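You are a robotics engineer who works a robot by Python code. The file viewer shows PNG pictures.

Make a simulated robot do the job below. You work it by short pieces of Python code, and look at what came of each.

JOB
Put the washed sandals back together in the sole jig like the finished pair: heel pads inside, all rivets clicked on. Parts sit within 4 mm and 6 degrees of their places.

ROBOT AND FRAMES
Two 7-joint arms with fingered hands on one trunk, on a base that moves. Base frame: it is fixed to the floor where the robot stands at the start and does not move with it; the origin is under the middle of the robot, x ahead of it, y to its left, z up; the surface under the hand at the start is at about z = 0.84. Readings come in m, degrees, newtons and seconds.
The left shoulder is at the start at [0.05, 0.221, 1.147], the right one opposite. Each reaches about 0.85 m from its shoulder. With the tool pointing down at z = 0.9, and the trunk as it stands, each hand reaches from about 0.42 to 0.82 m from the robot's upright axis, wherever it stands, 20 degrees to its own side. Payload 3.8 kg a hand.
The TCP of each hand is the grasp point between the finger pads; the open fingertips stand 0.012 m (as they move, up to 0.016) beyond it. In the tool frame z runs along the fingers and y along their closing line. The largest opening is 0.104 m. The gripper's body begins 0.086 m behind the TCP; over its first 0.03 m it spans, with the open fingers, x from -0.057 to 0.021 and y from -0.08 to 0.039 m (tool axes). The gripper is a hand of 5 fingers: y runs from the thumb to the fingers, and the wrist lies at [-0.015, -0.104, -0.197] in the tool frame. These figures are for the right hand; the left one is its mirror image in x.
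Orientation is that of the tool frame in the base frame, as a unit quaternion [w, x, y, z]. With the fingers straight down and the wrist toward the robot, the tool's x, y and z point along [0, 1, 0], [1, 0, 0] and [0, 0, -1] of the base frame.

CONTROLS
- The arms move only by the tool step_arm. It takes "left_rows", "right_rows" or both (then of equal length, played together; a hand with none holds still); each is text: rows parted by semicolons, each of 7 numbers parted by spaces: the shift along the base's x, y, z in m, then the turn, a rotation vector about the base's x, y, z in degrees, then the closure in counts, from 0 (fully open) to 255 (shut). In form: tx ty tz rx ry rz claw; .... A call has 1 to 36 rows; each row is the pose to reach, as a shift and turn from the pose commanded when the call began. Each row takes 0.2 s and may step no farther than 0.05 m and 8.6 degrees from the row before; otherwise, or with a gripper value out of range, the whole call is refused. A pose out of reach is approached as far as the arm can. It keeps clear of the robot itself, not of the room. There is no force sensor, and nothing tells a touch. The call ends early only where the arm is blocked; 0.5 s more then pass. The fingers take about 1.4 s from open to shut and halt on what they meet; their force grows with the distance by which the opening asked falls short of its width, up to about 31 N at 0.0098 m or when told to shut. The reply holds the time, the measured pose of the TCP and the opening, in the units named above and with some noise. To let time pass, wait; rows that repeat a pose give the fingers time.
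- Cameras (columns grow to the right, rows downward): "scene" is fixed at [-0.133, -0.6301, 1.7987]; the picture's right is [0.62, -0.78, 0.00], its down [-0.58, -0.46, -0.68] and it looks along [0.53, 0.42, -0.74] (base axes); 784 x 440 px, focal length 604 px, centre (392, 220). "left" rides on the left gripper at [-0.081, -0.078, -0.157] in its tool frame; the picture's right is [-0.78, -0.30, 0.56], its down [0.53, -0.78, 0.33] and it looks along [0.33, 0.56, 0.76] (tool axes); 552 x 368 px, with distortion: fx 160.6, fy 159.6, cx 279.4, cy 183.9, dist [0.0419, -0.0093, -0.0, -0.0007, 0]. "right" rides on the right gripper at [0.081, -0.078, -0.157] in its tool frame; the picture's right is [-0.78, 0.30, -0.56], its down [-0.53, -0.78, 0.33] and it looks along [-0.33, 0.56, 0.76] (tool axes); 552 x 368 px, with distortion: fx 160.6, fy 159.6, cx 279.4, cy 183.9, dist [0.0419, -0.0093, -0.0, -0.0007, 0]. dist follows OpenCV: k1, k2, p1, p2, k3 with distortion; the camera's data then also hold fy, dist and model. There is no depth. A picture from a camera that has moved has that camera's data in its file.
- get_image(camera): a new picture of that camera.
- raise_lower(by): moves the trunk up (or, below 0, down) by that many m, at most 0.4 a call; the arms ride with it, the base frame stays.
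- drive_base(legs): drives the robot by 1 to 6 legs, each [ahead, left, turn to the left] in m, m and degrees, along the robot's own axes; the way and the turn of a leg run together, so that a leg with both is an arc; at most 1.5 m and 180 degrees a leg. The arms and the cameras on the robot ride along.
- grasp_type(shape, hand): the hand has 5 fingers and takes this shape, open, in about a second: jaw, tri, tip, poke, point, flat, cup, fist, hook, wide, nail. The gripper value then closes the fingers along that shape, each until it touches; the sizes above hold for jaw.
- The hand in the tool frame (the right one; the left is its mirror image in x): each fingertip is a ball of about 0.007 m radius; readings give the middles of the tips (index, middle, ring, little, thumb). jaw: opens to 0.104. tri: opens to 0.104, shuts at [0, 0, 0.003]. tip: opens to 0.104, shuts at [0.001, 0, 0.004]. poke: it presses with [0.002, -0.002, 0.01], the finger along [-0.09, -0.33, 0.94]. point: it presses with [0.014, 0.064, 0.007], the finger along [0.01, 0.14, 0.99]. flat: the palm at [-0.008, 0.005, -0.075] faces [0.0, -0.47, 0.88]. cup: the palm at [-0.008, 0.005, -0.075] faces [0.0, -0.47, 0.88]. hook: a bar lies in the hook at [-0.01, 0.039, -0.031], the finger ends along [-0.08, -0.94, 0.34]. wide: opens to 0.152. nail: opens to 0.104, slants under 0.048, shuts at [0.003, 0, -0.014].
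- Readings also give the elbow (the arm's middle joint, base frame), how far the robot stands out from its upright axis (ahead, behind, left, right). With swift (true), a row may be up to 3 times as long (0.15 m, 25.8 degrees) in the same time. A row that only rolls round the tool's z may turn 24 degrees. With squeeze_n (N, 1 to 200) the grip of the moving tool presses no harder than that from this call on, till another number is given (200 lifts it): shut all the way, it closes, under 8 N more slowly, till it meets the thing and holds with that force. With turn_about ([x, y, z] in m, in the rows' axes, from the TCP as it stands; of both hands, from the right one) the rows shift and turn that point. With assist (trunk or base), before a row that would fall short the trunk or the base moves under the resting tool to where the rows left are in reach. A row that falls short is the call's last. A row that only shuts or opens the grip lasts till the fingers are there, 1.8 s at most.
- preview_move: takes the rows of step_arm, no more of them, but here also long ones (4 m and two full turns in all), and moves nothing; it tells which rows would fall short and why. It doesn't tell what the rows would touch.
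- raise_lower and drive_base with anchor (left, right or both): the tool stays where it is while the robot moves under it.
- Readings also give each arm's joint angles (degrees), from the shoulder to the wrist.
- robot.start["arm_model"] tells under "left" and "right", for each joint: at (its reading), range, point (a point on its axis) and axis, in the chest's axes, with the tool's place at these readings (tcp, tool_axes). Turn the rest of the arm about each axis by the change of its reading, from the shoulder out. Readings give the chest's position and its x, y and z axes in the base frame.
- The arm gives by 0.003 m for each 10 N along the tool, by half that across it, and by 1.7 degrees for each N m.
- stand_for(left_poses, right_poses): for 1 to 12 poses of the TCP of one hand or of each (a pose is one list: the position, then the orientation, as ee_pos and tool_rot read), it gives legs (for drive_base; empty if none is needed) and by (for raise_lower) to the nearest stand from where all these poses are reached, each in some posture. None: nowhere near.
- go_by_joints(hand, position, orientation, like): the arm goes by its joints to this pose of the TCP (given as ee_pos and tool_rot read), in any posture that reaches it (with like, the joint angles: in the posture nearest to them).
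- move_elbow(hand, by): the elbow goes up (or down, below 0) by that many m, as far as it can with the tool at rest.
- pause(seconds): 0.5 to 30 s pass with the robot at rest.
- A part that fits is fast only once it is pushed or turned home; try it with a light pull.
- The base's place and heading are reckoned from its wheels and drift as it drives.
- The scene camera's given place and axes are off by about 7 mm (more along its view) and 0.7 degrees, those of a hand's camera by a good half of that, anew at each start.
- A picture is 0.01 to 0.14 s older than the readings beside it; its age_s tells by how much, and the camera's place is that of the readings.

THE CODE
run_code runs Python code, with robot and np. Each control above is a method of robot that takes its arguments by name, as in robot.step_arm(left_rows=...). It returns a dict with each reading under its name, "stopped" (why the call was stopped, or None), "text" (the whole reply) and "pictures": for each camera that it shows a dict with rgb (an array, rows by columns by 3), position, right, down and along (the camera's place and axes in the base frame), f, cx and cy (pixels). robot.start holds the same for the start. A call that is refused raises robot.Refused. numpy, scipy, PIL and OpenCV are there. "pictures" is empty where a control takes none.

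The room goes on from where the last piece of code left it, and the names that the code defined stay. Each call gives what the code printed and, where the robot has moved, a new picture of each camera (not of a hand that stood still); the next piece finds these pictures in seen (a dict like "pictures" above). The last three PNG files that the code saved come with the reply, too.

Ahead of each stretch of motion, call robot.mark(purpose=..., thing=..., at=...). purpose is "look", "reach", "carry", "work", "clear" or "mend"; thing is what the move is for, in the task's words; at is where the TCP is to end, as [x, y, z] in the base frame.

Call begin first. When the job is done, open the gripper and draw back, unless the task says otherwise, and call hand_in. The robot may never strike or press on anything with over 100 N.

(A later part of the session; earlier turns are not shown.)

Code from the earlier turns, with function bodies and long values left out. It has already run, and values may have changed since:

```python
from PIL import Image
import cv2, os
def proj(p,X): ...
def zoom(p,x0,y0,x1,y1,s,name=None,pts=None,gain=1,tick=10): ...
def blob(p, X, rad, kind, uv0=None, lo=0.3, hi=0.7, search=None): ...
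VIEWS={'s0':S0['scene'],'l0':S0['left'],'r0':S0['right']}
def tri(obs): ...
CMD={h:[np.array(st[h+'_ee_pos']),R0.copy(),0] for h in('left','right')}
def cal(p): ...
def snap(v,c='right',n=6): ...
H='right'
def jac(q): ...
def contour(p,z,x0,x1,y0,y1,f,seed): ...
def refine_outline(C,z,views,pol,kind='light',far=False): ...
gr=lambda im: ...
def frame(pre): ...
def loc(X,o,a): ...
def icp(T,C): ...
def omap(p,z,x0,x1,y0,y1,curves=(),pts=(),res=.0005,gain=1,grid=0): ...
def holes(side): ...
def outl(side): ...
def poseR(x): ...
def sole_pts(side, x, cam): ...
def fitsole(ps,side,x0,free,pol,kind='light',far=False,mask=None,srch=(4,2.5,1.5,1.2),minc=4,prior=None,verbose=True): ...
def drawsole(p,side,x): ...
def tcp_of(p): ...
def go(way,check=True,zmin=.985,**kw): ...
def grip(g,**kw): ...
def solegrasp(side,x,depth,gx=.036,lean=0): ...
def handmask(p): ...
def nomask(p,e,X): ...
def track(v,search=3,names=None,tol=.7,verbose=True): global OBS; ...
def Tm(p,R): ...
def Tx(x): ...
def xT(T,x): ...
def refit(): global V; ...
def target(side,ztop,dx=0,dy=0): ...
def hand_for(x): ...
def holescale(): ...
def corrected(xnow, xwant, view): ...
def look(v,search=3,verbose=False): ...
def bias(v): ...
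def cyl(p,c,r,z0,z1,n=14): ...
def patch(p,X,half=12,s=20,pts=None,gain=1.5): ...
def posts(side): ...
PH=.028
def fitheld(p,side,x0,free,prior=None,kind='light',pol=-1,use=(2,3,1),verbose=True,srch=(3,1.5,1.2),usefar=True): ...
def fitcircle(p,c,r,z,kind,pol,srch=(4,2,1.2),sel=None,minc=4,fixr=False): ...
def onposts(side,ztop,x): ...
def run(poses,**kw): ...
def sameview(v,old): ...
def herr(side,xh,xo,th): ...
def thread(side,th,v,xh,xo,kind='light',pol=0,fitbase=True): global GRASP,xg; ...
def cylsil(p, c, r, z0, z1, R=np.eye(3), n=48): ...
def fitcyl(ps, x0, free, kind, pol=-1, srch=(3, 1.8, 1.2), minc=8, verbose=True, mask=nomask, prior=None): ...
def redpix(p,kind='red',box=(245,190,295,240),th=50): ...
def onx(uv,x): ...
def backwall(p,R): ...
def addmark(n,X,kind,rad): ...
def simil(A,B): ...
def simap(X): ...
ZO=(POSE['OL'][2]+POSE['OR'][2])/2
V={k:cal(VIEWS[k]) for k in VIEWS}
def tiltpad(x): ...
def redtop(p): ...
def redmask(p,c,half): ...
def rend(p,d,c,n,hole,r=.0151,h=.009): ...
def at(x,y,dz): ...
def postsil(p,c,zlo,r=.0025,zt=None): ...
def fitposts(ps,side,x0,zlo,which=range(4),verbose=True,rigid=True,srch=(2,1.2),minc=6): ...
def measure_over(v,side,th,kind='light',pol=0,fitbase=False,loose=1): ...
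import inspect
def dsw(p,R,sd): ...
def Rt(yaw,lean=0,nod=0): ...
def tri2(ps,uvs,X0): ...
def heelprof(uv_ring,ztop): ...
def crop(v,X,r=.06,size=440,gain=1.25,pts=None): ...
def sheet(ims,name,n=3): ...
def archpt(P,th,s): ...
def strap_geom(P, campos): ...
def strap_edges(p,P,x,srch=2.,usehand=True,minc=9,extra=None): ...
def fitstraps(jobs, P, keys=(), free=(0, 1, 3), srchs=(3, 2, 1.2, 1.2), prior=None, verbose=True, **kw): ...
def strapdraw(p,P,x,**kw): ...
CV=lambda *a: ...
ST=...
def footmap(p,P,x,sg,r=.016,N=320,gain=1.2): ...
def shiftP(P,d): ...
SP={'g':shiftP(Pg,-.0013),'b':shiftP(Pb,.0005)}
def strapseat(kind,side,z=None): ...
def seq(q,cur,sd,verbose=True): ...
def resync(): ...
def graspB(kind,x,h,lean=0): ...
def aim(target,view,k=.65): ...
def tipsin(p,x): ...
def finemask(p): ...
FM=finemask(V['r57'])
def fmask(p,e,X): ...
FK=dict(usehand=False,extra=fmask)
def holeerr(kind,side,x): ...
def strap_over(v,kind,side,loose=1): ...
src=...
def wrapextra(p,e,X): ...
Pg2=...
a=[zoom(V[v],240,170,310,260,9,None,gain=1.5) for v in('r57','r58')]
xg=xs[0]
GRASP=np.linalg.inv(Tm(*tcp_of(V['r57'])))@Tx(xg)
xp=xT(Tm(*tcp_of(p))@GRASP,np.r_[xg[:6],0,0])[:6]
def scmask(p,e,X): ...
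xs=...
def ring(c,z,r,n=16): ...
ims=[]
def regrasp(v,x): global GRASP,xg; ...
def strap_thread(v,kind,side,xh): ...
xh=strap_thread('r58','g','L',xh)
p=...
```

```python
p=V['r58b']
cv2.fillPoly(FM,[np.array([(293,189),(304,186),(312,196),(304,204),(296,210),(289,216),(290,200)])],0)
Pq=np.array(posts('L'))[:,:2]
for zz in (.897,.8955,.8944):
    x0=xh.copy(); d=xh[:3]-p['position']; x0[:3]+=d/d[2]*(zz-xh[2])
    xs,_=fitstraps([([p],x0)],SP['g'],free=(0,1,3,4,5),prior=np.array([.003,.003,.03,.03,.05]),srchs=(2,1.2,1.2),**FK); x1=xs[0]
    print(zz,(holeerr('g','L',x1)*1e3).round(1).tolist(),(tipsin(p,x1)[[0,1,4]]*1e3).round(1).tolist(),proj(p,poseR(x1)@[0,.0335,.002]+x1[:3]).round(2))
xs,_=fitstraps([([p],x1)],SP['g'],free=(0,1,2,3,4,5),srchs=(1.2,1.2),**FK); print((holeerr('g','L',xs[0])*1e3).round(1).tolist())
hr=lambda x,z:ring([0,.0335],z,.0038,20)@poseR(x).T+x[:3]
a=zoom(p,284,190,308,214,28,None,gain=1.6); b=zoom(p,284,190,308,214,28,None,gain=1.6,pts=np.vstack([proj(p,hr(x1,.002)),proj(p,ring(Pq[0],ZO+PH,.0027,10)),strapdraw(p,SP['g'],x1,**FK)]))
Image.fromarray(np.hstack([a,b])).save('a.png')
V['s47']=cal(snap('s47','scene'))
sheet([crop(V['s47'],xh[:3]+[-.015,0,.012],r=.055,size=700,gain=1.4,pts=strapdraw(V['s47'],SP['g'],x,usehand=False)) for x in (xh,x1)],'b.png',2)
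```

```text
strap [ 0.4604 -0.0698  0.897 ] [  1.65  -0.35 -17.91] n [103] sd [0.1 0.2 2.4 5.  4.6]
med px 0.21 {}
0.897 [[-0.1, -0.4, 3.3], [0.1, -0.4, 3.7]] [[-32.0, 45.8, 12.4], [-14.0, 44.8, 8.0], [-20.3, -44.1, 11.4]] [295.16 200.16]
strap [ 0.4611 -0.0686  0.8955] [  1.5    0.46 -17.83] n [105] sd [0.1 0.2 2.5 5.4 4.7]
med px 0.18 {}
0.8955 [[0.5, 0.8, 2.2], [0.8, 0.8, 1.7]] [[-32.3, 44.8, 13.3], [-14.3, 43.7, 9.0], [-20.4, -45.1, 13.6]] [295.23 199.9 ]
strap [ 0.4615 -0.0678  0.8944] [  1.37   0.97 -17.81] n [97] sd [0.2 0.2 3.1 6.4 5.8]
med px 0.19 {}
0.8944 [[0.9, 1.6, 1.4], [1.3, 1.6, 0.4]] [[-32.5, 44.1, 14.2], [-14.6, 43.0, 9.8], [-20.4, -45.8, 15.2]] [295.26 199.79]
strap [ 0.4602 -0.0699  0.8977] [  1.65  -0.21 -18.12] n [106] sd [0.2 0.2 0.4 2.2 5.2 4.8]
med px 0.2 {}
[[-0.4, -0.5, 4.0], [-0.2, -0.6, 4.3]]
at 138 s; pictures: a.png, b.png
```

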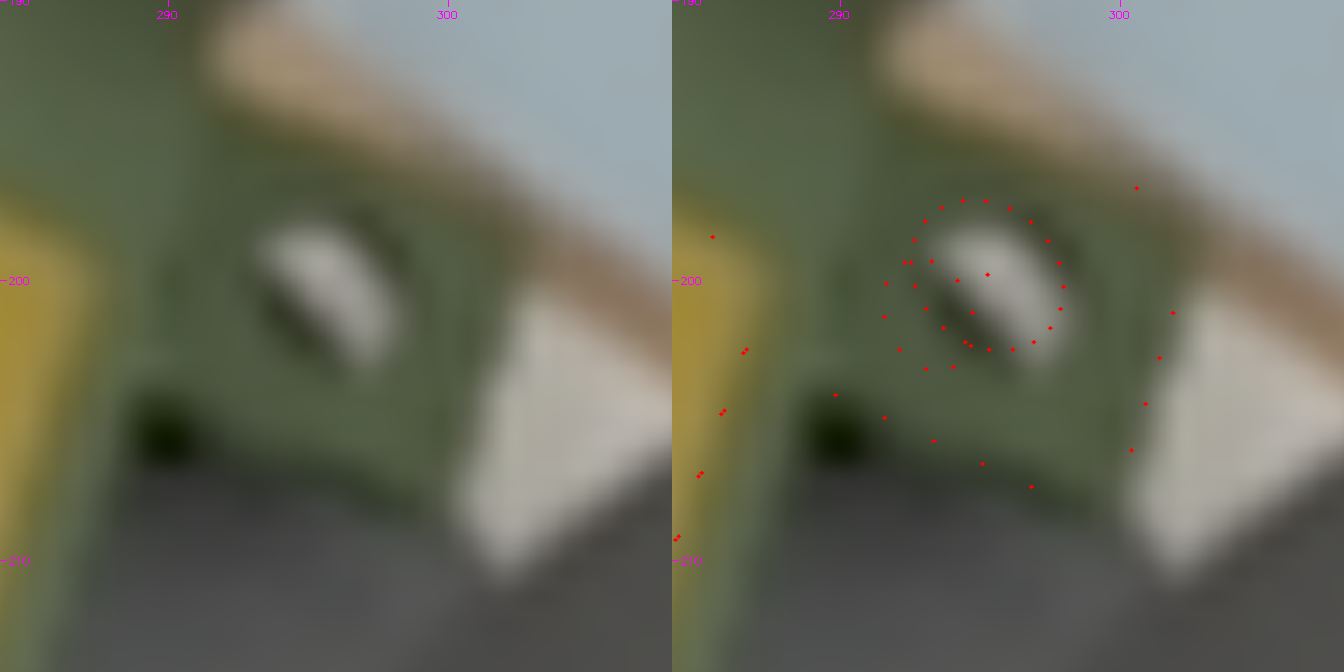

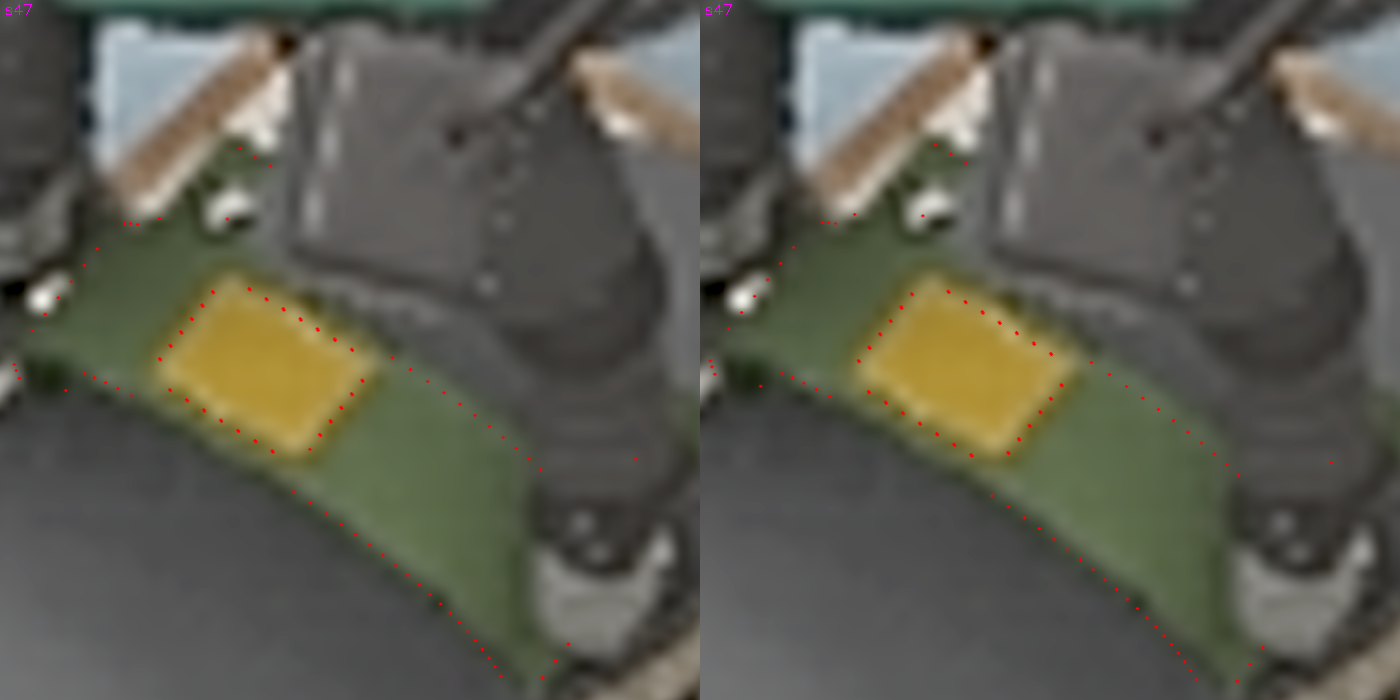

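```python
xC=x1.copy(); xC[0]+=.0006; xC[4]=np.radians(.3); regrasp('r58b',xC)
robot.mark(purpose='mend',thing='green front strap',at=[0.441,-0.073,0.912])
t,Rr=tcp_of(V['r58b']); xw=strapseat('g','L',ZO+PH+.004); ph,Rh=hand_for(xw); Rh=CMD[H][1]@Rr.T@Rh; ph=ph-np.array([.0013,0,.0018])
pa,Ra,_=CMD[H]; print(pa,ph)
go([(pa+[0,0,.008],Ra,255,.008),(ph+[0,0,.001],Rh,255,.01)],wmax=6)
p=look('r59',verbose=True); V['s48']=cal(snap('s48','scene'))
xp=xT(Tm(*tcp_of(p))@GRASP,np.r_[xg[:6],0,0])[:6]; print('pred',xp[:3].round(4),np.degrees(xp[3:6]).round(2),(holeerr('g','L',xp)*1e3).round(1).tolist())
for v in('r58b','r59'): q=V[v]; print(v,blob(q,tcp_of(q)[0]+tcp_of(q)[1]@[.005,0,-.015],.010,'yel',search=6),q['tips'][[0,1,4]].round(4).tolist())
sheet([crop(p,tcp_of(p)[0]-[0,0,.005],r=.05,size=700,gain=1.5,pts=strapdraw(p,SP['g'],xp,**FK)),crop(V['s48'],xp[:3]+[-.015,0,.012],r=.055,size=700,gain=1.4,pts=strapdraw(V['s48'],SP['g'],xp,usehand=False))],'a.png',2)
```

```text
[ 0.43845558 -0.07201066  0.89933354] [ 0.43871543 -0.07327235  0.91328605]
t 139.8 stop None pos [ 0.4403 -0.074   0.9154] err [ 1.6 -0.7  1.1] rot [-0.35 -0.22 -0.02] w 0.0818 psi 102.9 elbow [0.2276, -0.3105, 1.1568] q [75.9, 110.3, -78.2, 95.3, 138.8, -78.6, -65.6]
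r59 4 ['pL_RR', 'pR_FL', 'pR_RL', 'r3'] [-0.3 -1.2 -0.7  0.7  1.5 -3.9]
pred [ 0.4602 -0.0697  0.8986] [1.59 0.23 0.  ] [[-0.3, -0.3, 5.2], [-0.1, -0.3, 5.0]]
r58b [276.85529733 206.42890586] [[0.0096, 0.0477, 0.006], [-0.0088, 0.0461, 0.0046], [0.001, -0.0425, 0.0032]]
r59 [278.64725185 207.48702144] [[0.008, 0.0487, 0.0058], [-0.0088, 0.0461, 0.0046], [-0.0011, -0.0425, 0.0022]]
at 140 s; pictures: scene, right, a.png
```

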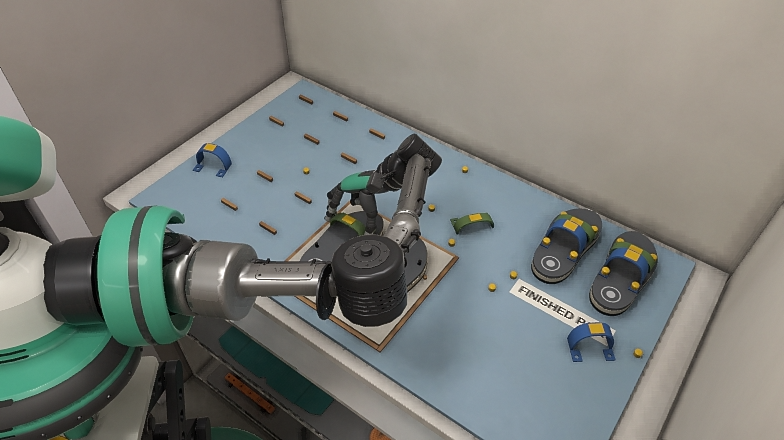

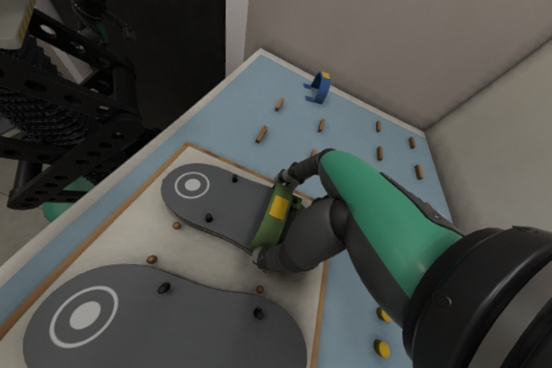

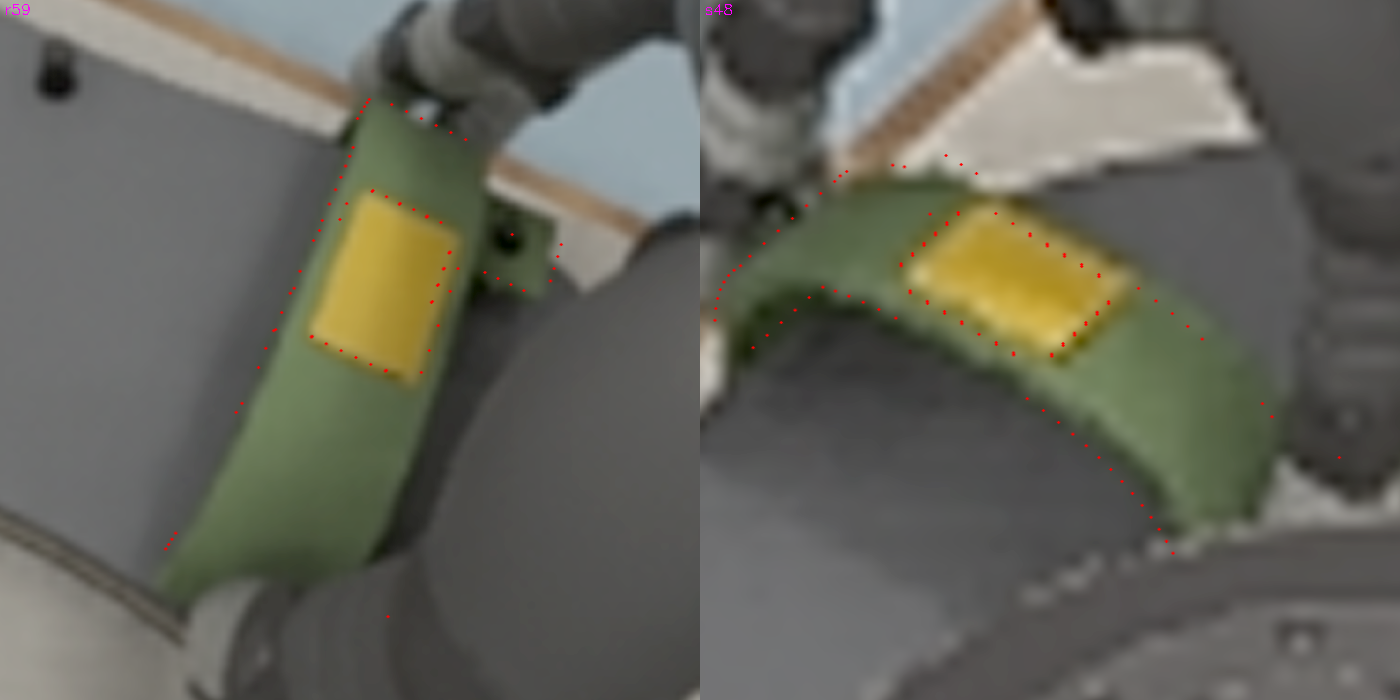

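```python
def scmask(p,e,X):
    if p['name']=='right': return fmask(p,e,X)
    Xl=(X-xp[:3])@poseR(xp); return (Xl[:,2]>.016)
for vs,pr in (([p],[.003,.003,.0004,.03,.03,.1]),([p],[.003,.003,.004,.03,.03,.1]),([p,V['s48']],[.003,.003,.004,.03,.03,.1])):
    x0=xp.copy(); x0[5]=.07; x0[2]-=.0015
    xs,_=fitstraps([(vs,x0)],SP['g'],free=(0,1,2,3,4,5),prior=np.array(pr),srchs=(3,2,1.2,1.2),usehand=False,extra=scmask); x1=xs[0]
    print((holeerr('g','L',x1)*1e3).round(1).tolist(),(tipsin(p,x1)[[0,1,4]]*1e3).round(1).tolist())
Bk=poseR(x1)@[SP['g']['xb'],0,.032]+x1[:3]
ob=[(q,blob(q,Bk,.0115,'yel')) for q in(p,V['s48'])]; print(tri(ob),Bk)
sheet([crop(p,tcp_of(p)[0]-[0,0,.005],r=.05,size=700,gain=1.5,pts=strapdraw(p,SP['g'],x1,**FK)),crop(V['s48'],xp[:3]+[-.015,0,.012],r=.055,size=700,gain=1.4,pts=strapdraw(V['s48'],SP['g'],x1,usehand=False,extra=scmask))],'a.png',2)
a=zoom(p,284,190,308,214,28,None,gain=1.8); b=zoom(p,284,190,308,214,28,None,gain=1.8,pts=np.vstack([proj(p,hr(x1,.002)),proj(p,ring(Pq[0],ZO+PH,.0027,10)),strapdraw(p,SP['g'],x1,**FK)]))
Image.fromarray(np.hstack([a,b])).save('b.png')
```

```text
strap [ 0.4603 -0.0699  0.8973] [ 2.48 -0.41  2.54] n [97] sd [0.2 0.3 0.4 2.4 4.9 5. ]
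med px 0.13 {}
[[-0.8, -0.6, 3.5], [0.5, -0.5, 4.0]] [[-31.6, 45.6, 15.0], [-15.0, 43.3, 11.7], [-20.2, -45.4, 15.0]]
strap [ 0.4603 -0.0702  0.8977] [ 2.48 -0.49  2.52] n [95] sd [0.2 0.5 0.7 2.4 5.5 4.7]
med px 0.13 {}
[[-0.9, -0.8, 3.9], [0.5, -0.8, 4.5]] [[-31.5, 45.8, 14.7], [-14.9, 43.6, 11.3], [-20.1, -45.2, 14.6]]
strap [ 0.4602 -0.0705  0.898 ] [ 2.61 -0.58  2.52] n [98, 88] sd [0.1 0.2 0.3 2.3 4.1 4.6]
med px 0.16 {}
[[-1.0, -1.1, 4.2], [0.5, -1.1, 4.9]] [[-31.3, 46.1, 14.4], [-14.8, 43.9, 11.1], [-20.1, -44.9, 14.2]]
(array([ 0.43882197, -0.071242  ,  0.93000321]), np.float64(0.08415433767481773)) [ 0.43853062 -0.07114766  0.93100178]
at 140 s; pictures: a.png, b.png
```

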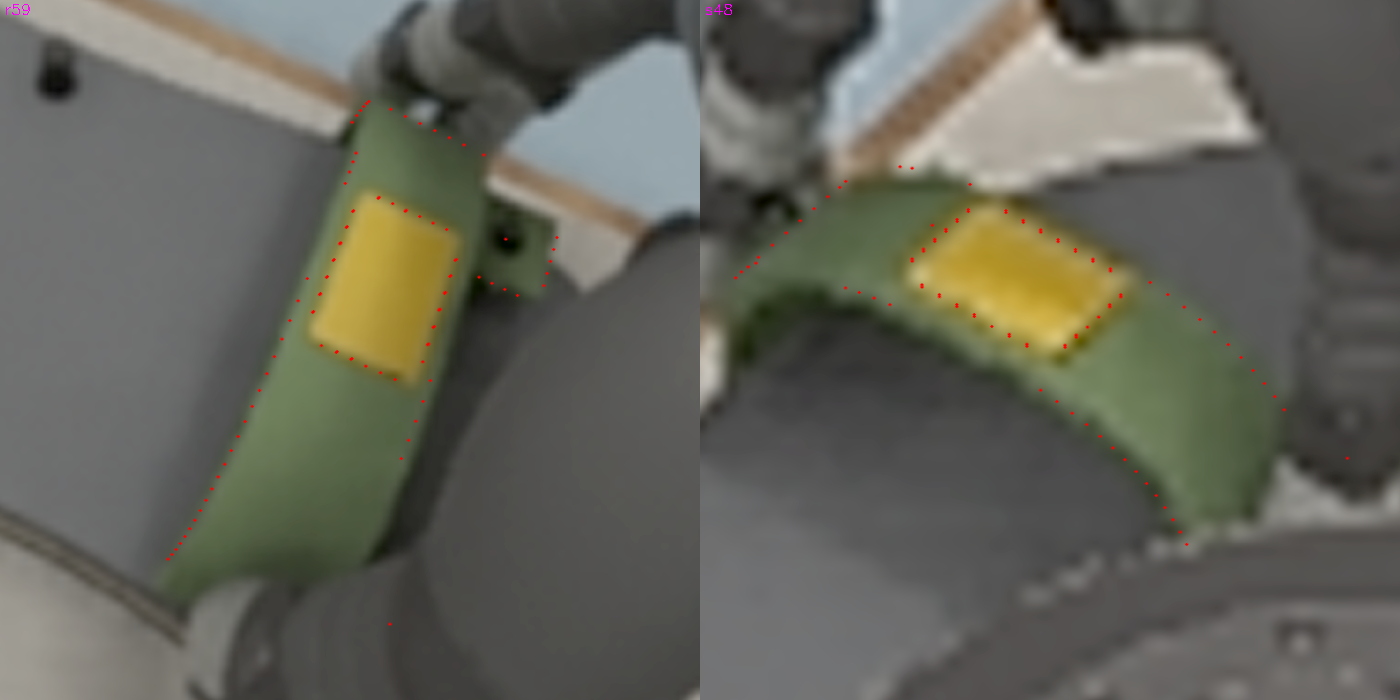

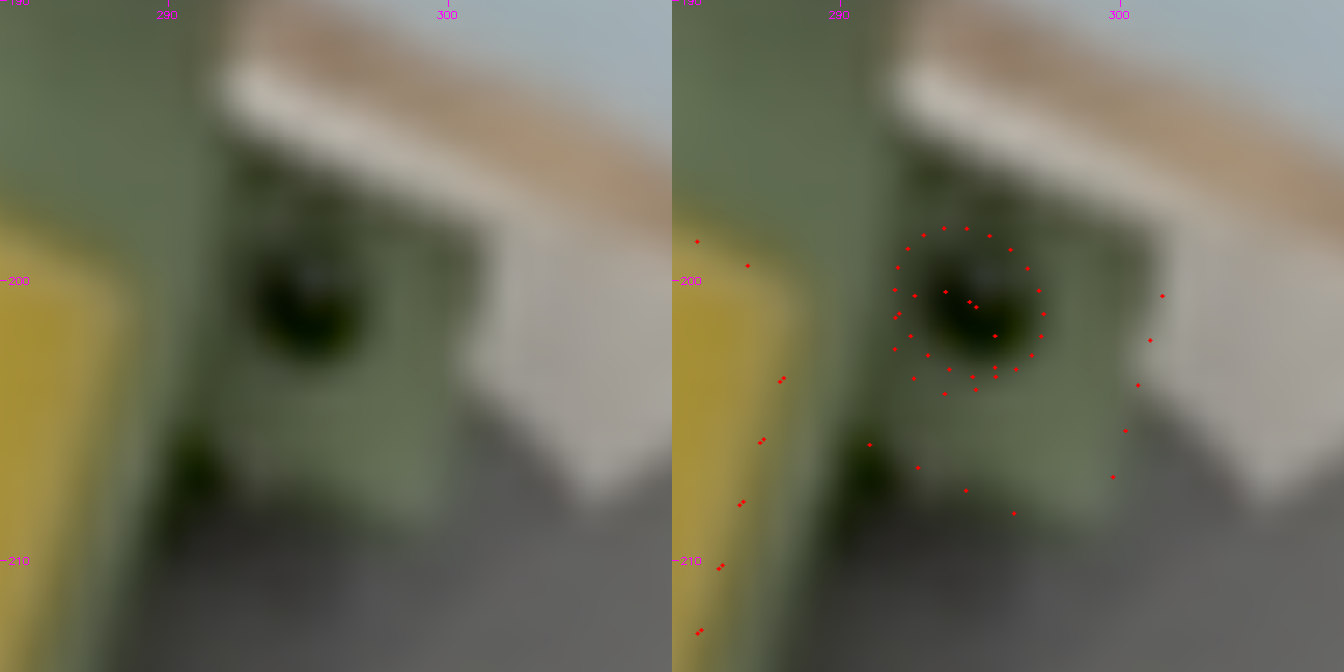

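```python
xh=np.r_[.4607,-.0695,.8966,np.radians([2.45,-.3,2.5])]; regrasp('r59',xh)
def buck(v):
    q=V[v]; T=Tm(*tcp_of(q))@GRASP; return blob(q,T[:3,:3]@[SP[KND]['xb'],0,SP[KND]['b']+.002]+T[:3,3],.011,'yel',search=4)
KND='g'; b0=buck('r59')
xw=strapseat('g','L',ZO+PH+.0012); xw[5]=np.radians(1.5)
p1,R1=corrected(xh,xw,V['r59']); run([(p1,R1,255)])
def rigid(v,kind,side):
    p=look(v,verbose=True); xp=xT(Tm(*tcp_of(p))@GRASP,np.r_[xg[:6],0,0])[:6]; print('buckle shift',(buck(v)-b0).round(2),'rigid',np.degrees(xp[3:6]).round(2),(holeerr(kind,side,xp)*1e3).round(1).tolist()); return xp
xp=rigid('r60','g','L'); p=V['r60']
a=zoom(p,284,190,308,214,28,None,gain=1.8); b=zoom(p,284,190,308,214,28,None,gain=1.8,pts=np.vstack([proj(p,hr(xp,.002)),proj(p,ring(Pq[0],ZO+PH,.0027,10))]))
Image.fromarray(np.hstack([a,b])).save('b.png')
```

```text
t 140.4 stop None pos [ 0.4391 -0.0729  0.9123] err [ 1.  -0.   0.3] rot [-0.35 -0.38  0.07] w 0.0818 psi 103.4 elbow [0.2229, -0.3137, 1.1593] q [76.1, 111.6, -78.9, 97.0, 138.8, -76.4, -65.6]
r60 4 ['pL_RR', 'pR_FL', 'pR_RL', 'r3'] [-1.9 -0.9 -0.   0.9  1.1 -8.1]
buckle shift [-0.8  -0.34] rigid [ 1.57 -0.08  1.24] [[-2.0, 1.0, 1.4], [-1.8, 1.0, 1.5]]
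at 140 s; pictures: scene, b.png
```

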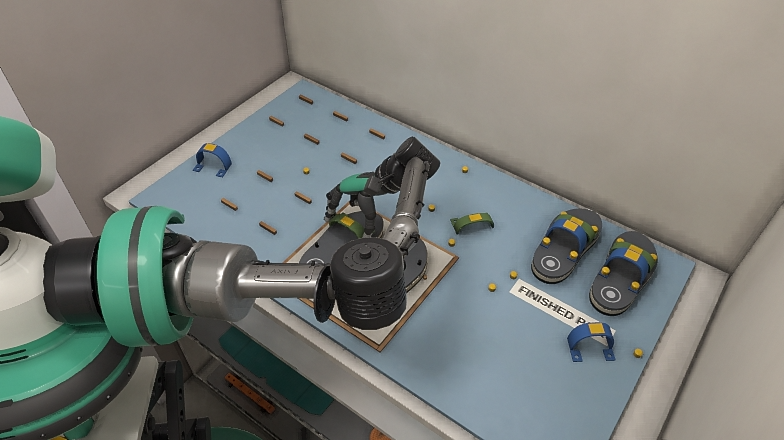

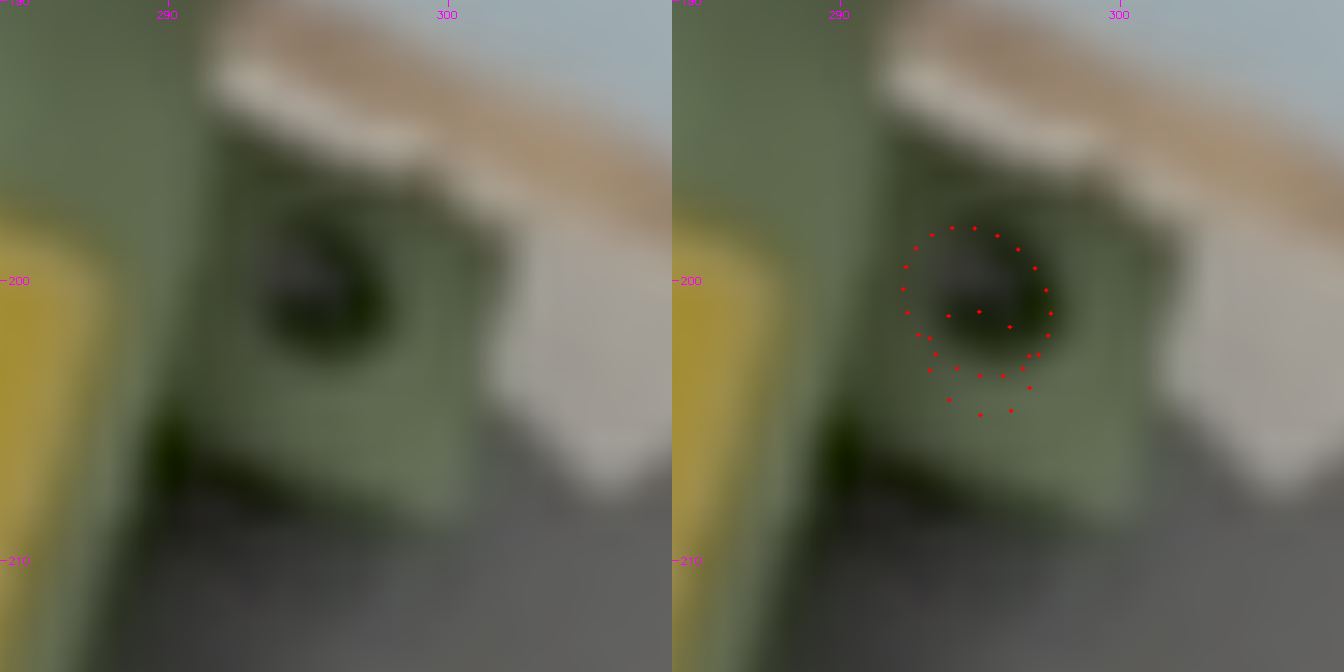

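```python
ims=[]
for v in('r58b','r59','r60'):
    for s,i in(('L',2),('L',3),('R',0),('R',2)):
        c=np.array(posts(s))[i,:2]; ims.append(crop(V[v],np.r_[c,.89],r=.012,size=330,gain=1.8,pts=proj(V[v],ring(c,ZO+PH,.0027))))
sheet(ims,'a.png',4)
ims=[]
for v in('r54','s45','r53'):
    for s,i in(('L',0),('L',1),('R',0),('R',1)):
        c=np.array(posts(s))[i,:2]; ims.append(crop(V[v],np.r_[c,.89],r=.012,size=330,gain=1.8,pts=proj(V[v],ring(c,ZO+PH,.0027))))
sheet(ims,'b.png',4)
V['s49']=cal(snap('s49','scene')); zoom(V['s49'],315,195,395,255,16,'c.png',gain=1.5)
```

```text
at 140 s; pictures: a.png, b.png, c.png
```

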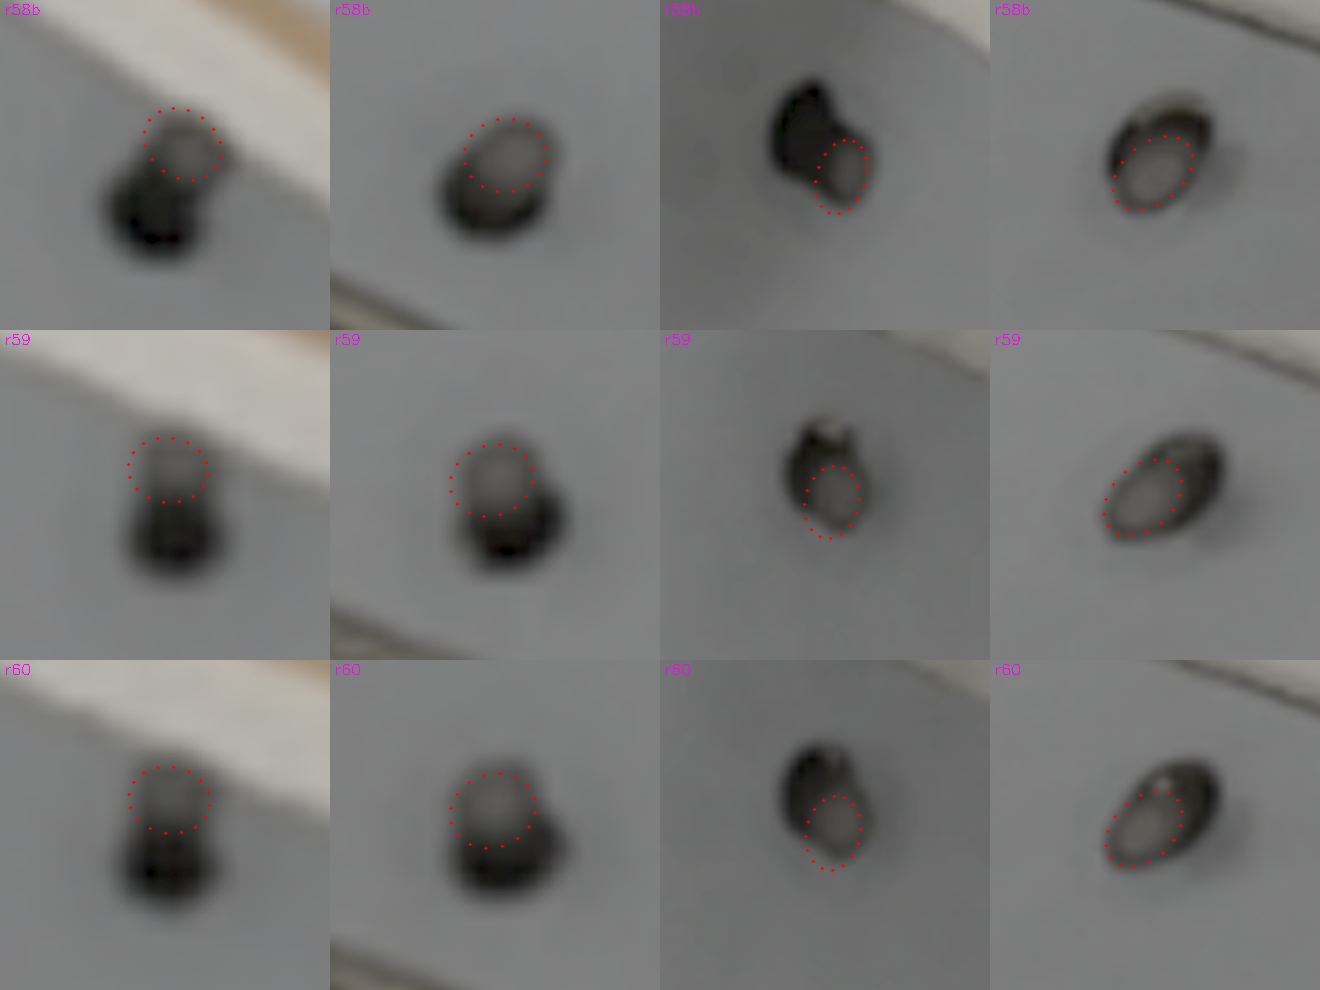

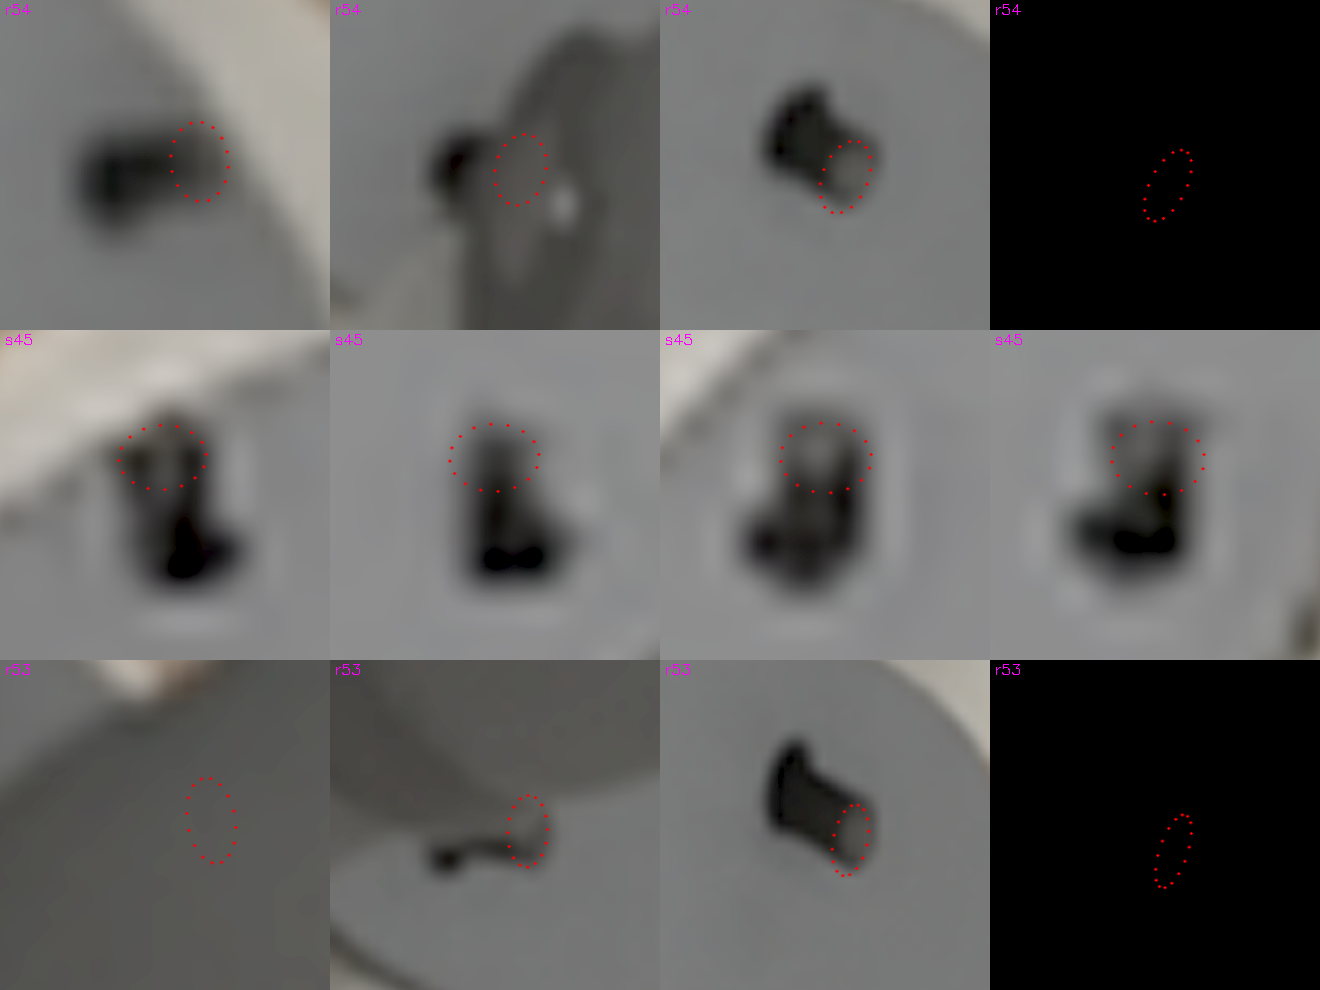

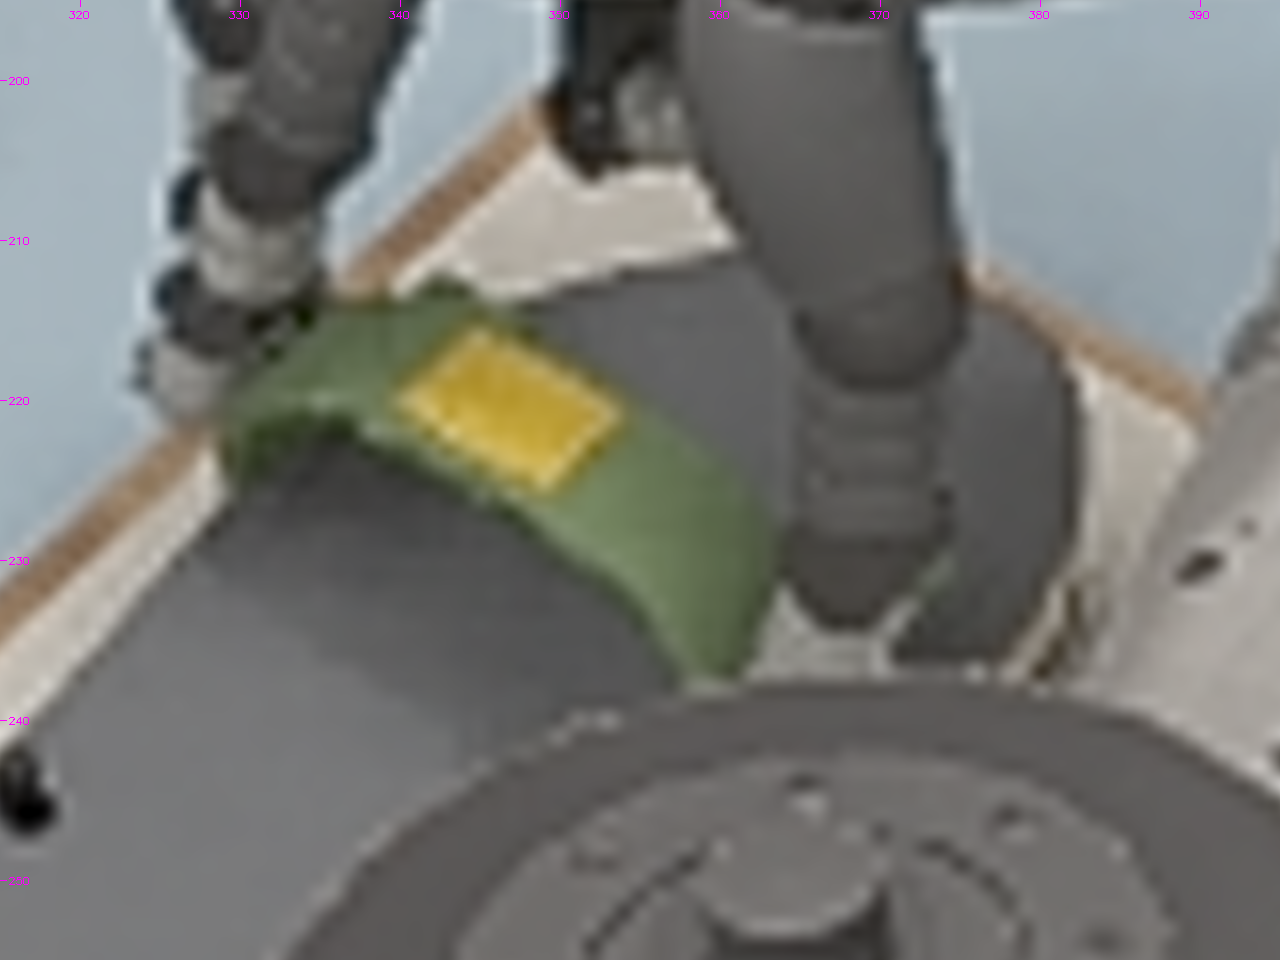

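```python
p=V['r60']
for vs,zz,sz in (([p],.8945,.0001),([p],.8964,.0001),([p],.8964,.003),([p,V['s49']],.8964,.003)):
    x0=xp.copy(); x0[5]=-.02; x0[2]=zz
    xs,_=fitstraps([(vs,x0)],SP['g'],free=(0,1,2,3,4,5),prior=np.array([.003,.003,sz,.03,.03,.1]),srchs=(3,2,1.2,1.2),usehand=False,extra=scmask); x1=xs[0]
    print((holeerr('g','L',x1)*1e3).round(1).tolist(),(tipsin(p,x1)[[0,1,4]]*1e3).round(1).tolist(),proj(p,poseR(x1)@[0,.0335,.002]+x1[:3]).round(2))
Bk=poseR(x1)@[SP['g']['xb'],0,.032]+x1[:3]
ob=[(q,blob(q,Bk,.0115,'yel')) for q in(p,V['s49'])]; print(tri(ob),Bk)
ims=[]
for v in('r58b','r59','r60'):
    f=V[v]['f32']; a=cv2.resize(f[190:214,284:308],None,fx=18,fy=18,interpolation=cv2.INTER_NEAREST); ims.append(np.clip(a*3,0,255).astype(np.uint8))
sheet(ims,'a.png',3)
```

```text
strap [ 0.4585 -0.0678  0.8945] [ 1.69  0.18 -0.56] n [92] sd [0.2 0.2 0.1 2.7 4.8 5.7]
med px 0.16 {}
[[-2.1, 1.6, 1.1], [-1.8, 1.6, 0.9]] [[-31.4, 44.7, 16.8], [-14.9, 42.4, 12.9], [-20.1, -46.3, 17.1]] [294.79 200.37]
strap [ 0.4584 -0.0689  0.8964] [ 1.75 -0.32 -0.93] n [92] sd [0.2 0.2 0.1 2.5 4.2 5.5]
med px 0.13 {}
[[-2.2, 0.5, 2.7], [-1.8, 0.5, 3.1]] [[-31.1, 45.7, 15.5], [-14.7, 43.4, 11.5], [-20.0, -45.4, 14.9]] [294.96 200.53]
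strap [ 0.4584 -0.0694  0.8973] [ 1.76 -0.55 -1.07] n [93] sd [0.2 0.5 0.8 2.6 5.3 5.9]
med px 0.15 {}
[[-2.3, -0.0, 3.5], [-1.9, -0.0, 4.1]] [[-31.0, 46.1, 14.9], [-14.6, 43.8, 10.8], [-19.9, -44.9, 13.9]] [295.04 200.59]
strap [ 0.4582 -0.0703  0.8989] [ 1.98 -0.48 -1.43] n [94, 97] sd [0.1 0.2 0.3 2.1 4.9 4.9]
med px 0.16 {}
[[-2.6, -0.9, 5.1], [-1.9, -0.9, 5.7]] [[-30.6, 47.2, 13.4], [-14.3, 44.8, 9.3], [-19.8, -43.9, 12.5]] [295.15 200.59]
(array([ 0.43480354, -0.07093023,  0.92948482]), np.float64(0.04383565036891923)) [ 0.43433895 -0.07089628  0.93029691]
at 140 s; pictures: a.png
```

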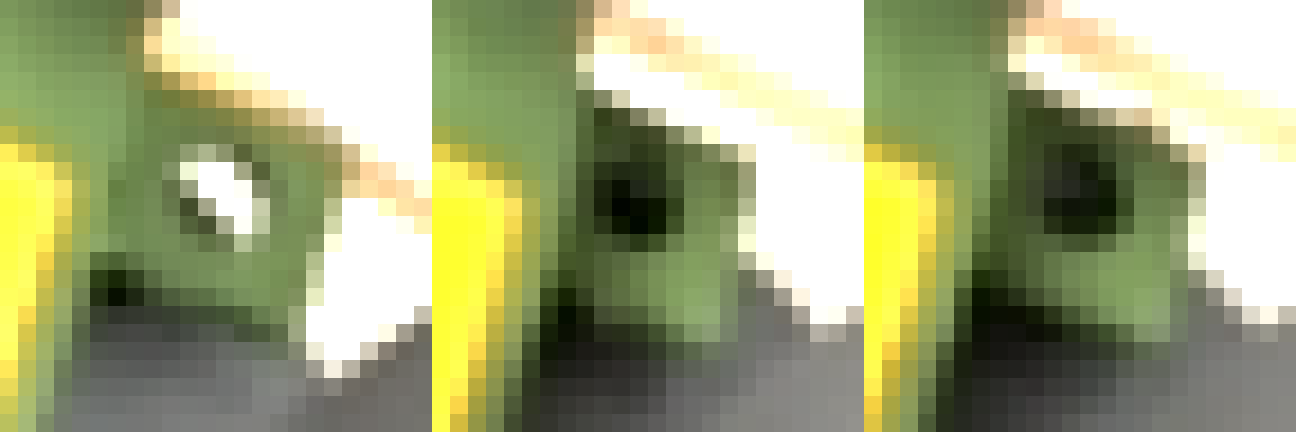

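```python
pa,Ra,_=CMD[H]
run([(pa+[.0018,-.0008,-.0002],Ra,255)])
xp=rigid('r61','g','L'); p=V['r61']
x0=xp.copy(); xs,_=fitstraps([([p],x0)],SP['g'],free=(0,1,2,3,4,5),prior=np.array([.003,.003,.0007,.03,.03,.1]),srchs=(3,2,1.2,1.2),usehand=False,extra=scmask); x1=xs[0]
print((holeerr('g','L',x1)*1e3).round(1).tolist())
a=zoom(p,284,190,308,214,28,None,gain=2.0); b=zoom(p,284,190,308,214,28,None,gain=2.0,pts=np.vstack([proj(p,hr(x1,.002)),proj(p,ring(Pq[0],ZO+PH,.0027,10))]))
Image.fromarray(np.hstack([a,b])).save('b.png')
```

```text
t 140.9 stop None pos [ 0.4412 -0.0743  0.9125] err [ 1.3 -0.6  0.7] rot [-0.45 -0.27  0.2 ] w 0.0802 psi 103.4 elbow [0.2235, -0.3133, 1.1581] q [76.0, 111.2, -78.9, 96.4, 138.8, -76.7, -65.8]
r61 3 ['pL_RR', 'pR_RL', 'r3'] [-0.1 -1.  -0.9  0.9  0.7 -5.8]
buckle shift [-0.27 -0.36] rigid [ 1.57 -0.09  1.41] [[0.7, 0.4, 1.1], [0.9, 0.4, 1.2]]
strap [ 0.4601 -0.0697  0.8958] [ 1.18 -0.1   1.72] n [97] sd [0.2 0.5 0.8 2.4 6.  5.5]
med px 0.16 {}
[[-0.2, -0.3, 2.3], [-0.4, -0.3, 2.4]]
at 141 s; pictures: scene, b.png
```

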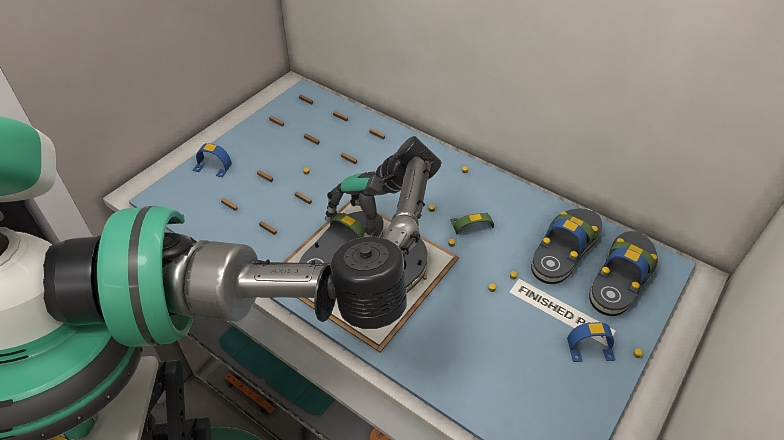

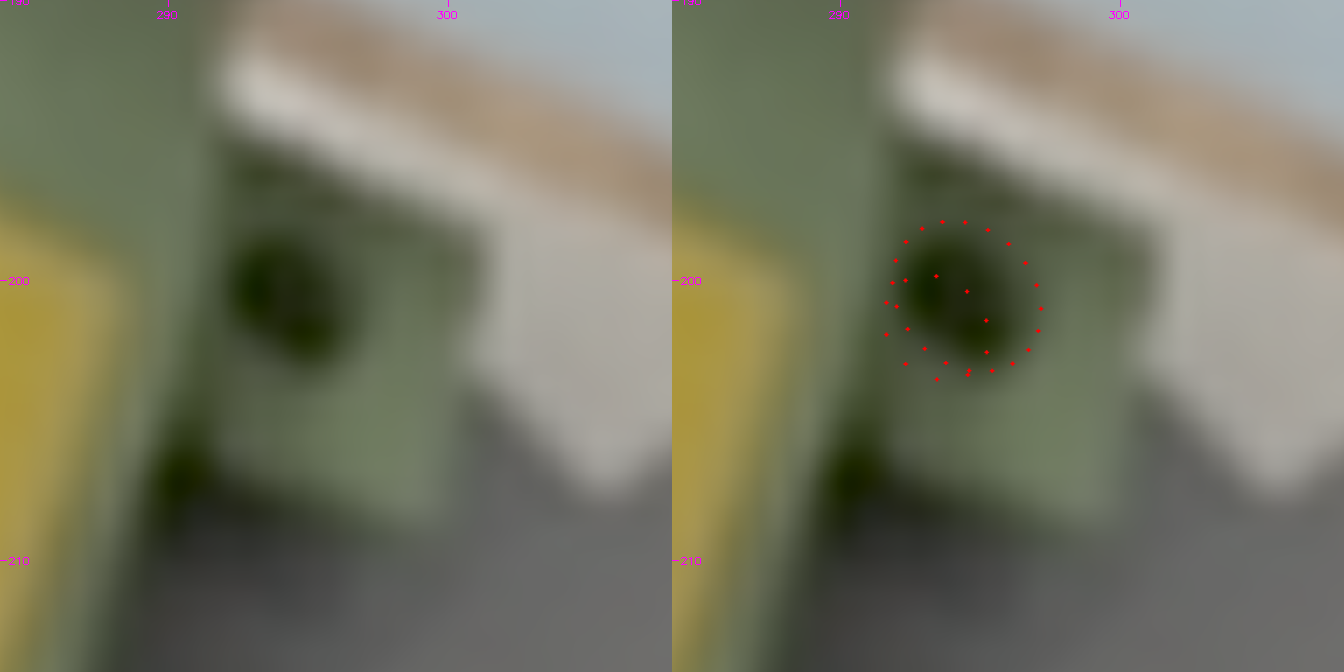

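```python
pa,Ra,_=CMD[H]; regrasp('r61',x1); b0=buck('r61')
run([(pa+[0,0,-.003],Ra,255)])
def chk(v,kind,side):
    xp=rigid(v,kind,side); p=V[v]
    xs,_=fitstraps([([p],xp)],SP[kind],free=(0,1,2,3,4,5),prior=np.array([.003,.003,.001,.03,.03,.1]),srchs=(3,2,1.2,1.2),**FK); print((holeerr(kind,side,xs[0])*1e3).round(1).tolist()); return xs[0]
x1=chk('r62','g','L'); p=V['r62']
a=zoom(p,284,190,308,214,28,None,gain=2.0); b=zoom(p,284,190,308,214,28,None,gain=2.0,pts=np.vstack([proj(p,hr(x1,.002)),proj(p,ring(Pq[0],ZO+PH,.0027,10))]))
Image.fromarray(np.hstack([a,b])).save('b.png')
```

```text
t 141.5 stop None pos [ 0.4404 -0.0727  0.91  ] err [0.5 1.  1.2] rot [-0.45 -0.27  0.2 ] w 0.0802 psi 103.7 elbow [0.2251, -0.3127, 1.1606] q [75.9, 111.0, -79.3, 96.2, 138.8, -76.3, -66.2]
r62 3 ['pL_RR', 'pR_RL', 'r3'] [ -1.3  -2.6  -0.4   0.7   2.  -10.8]
buckle shift [-2.18 -1.4 ] rigid [ 1.33 -0.16  1.45] [[-0.7, -0.0, -1.0], [-0.8, -0.1, -0.9]]
strap [ 0.4594 -0.0713  0.8982] [ 1.41 -1.58 -4.25] n [130] sd [0.1 0.5 0.7 1.4 8.3 3.8]
med px 0.11 {}
[[-1.0, -1.9, 3.8], [-1.1, -1.9, 5.6]]
at 142 s; pictures: scene, right, b.png
```

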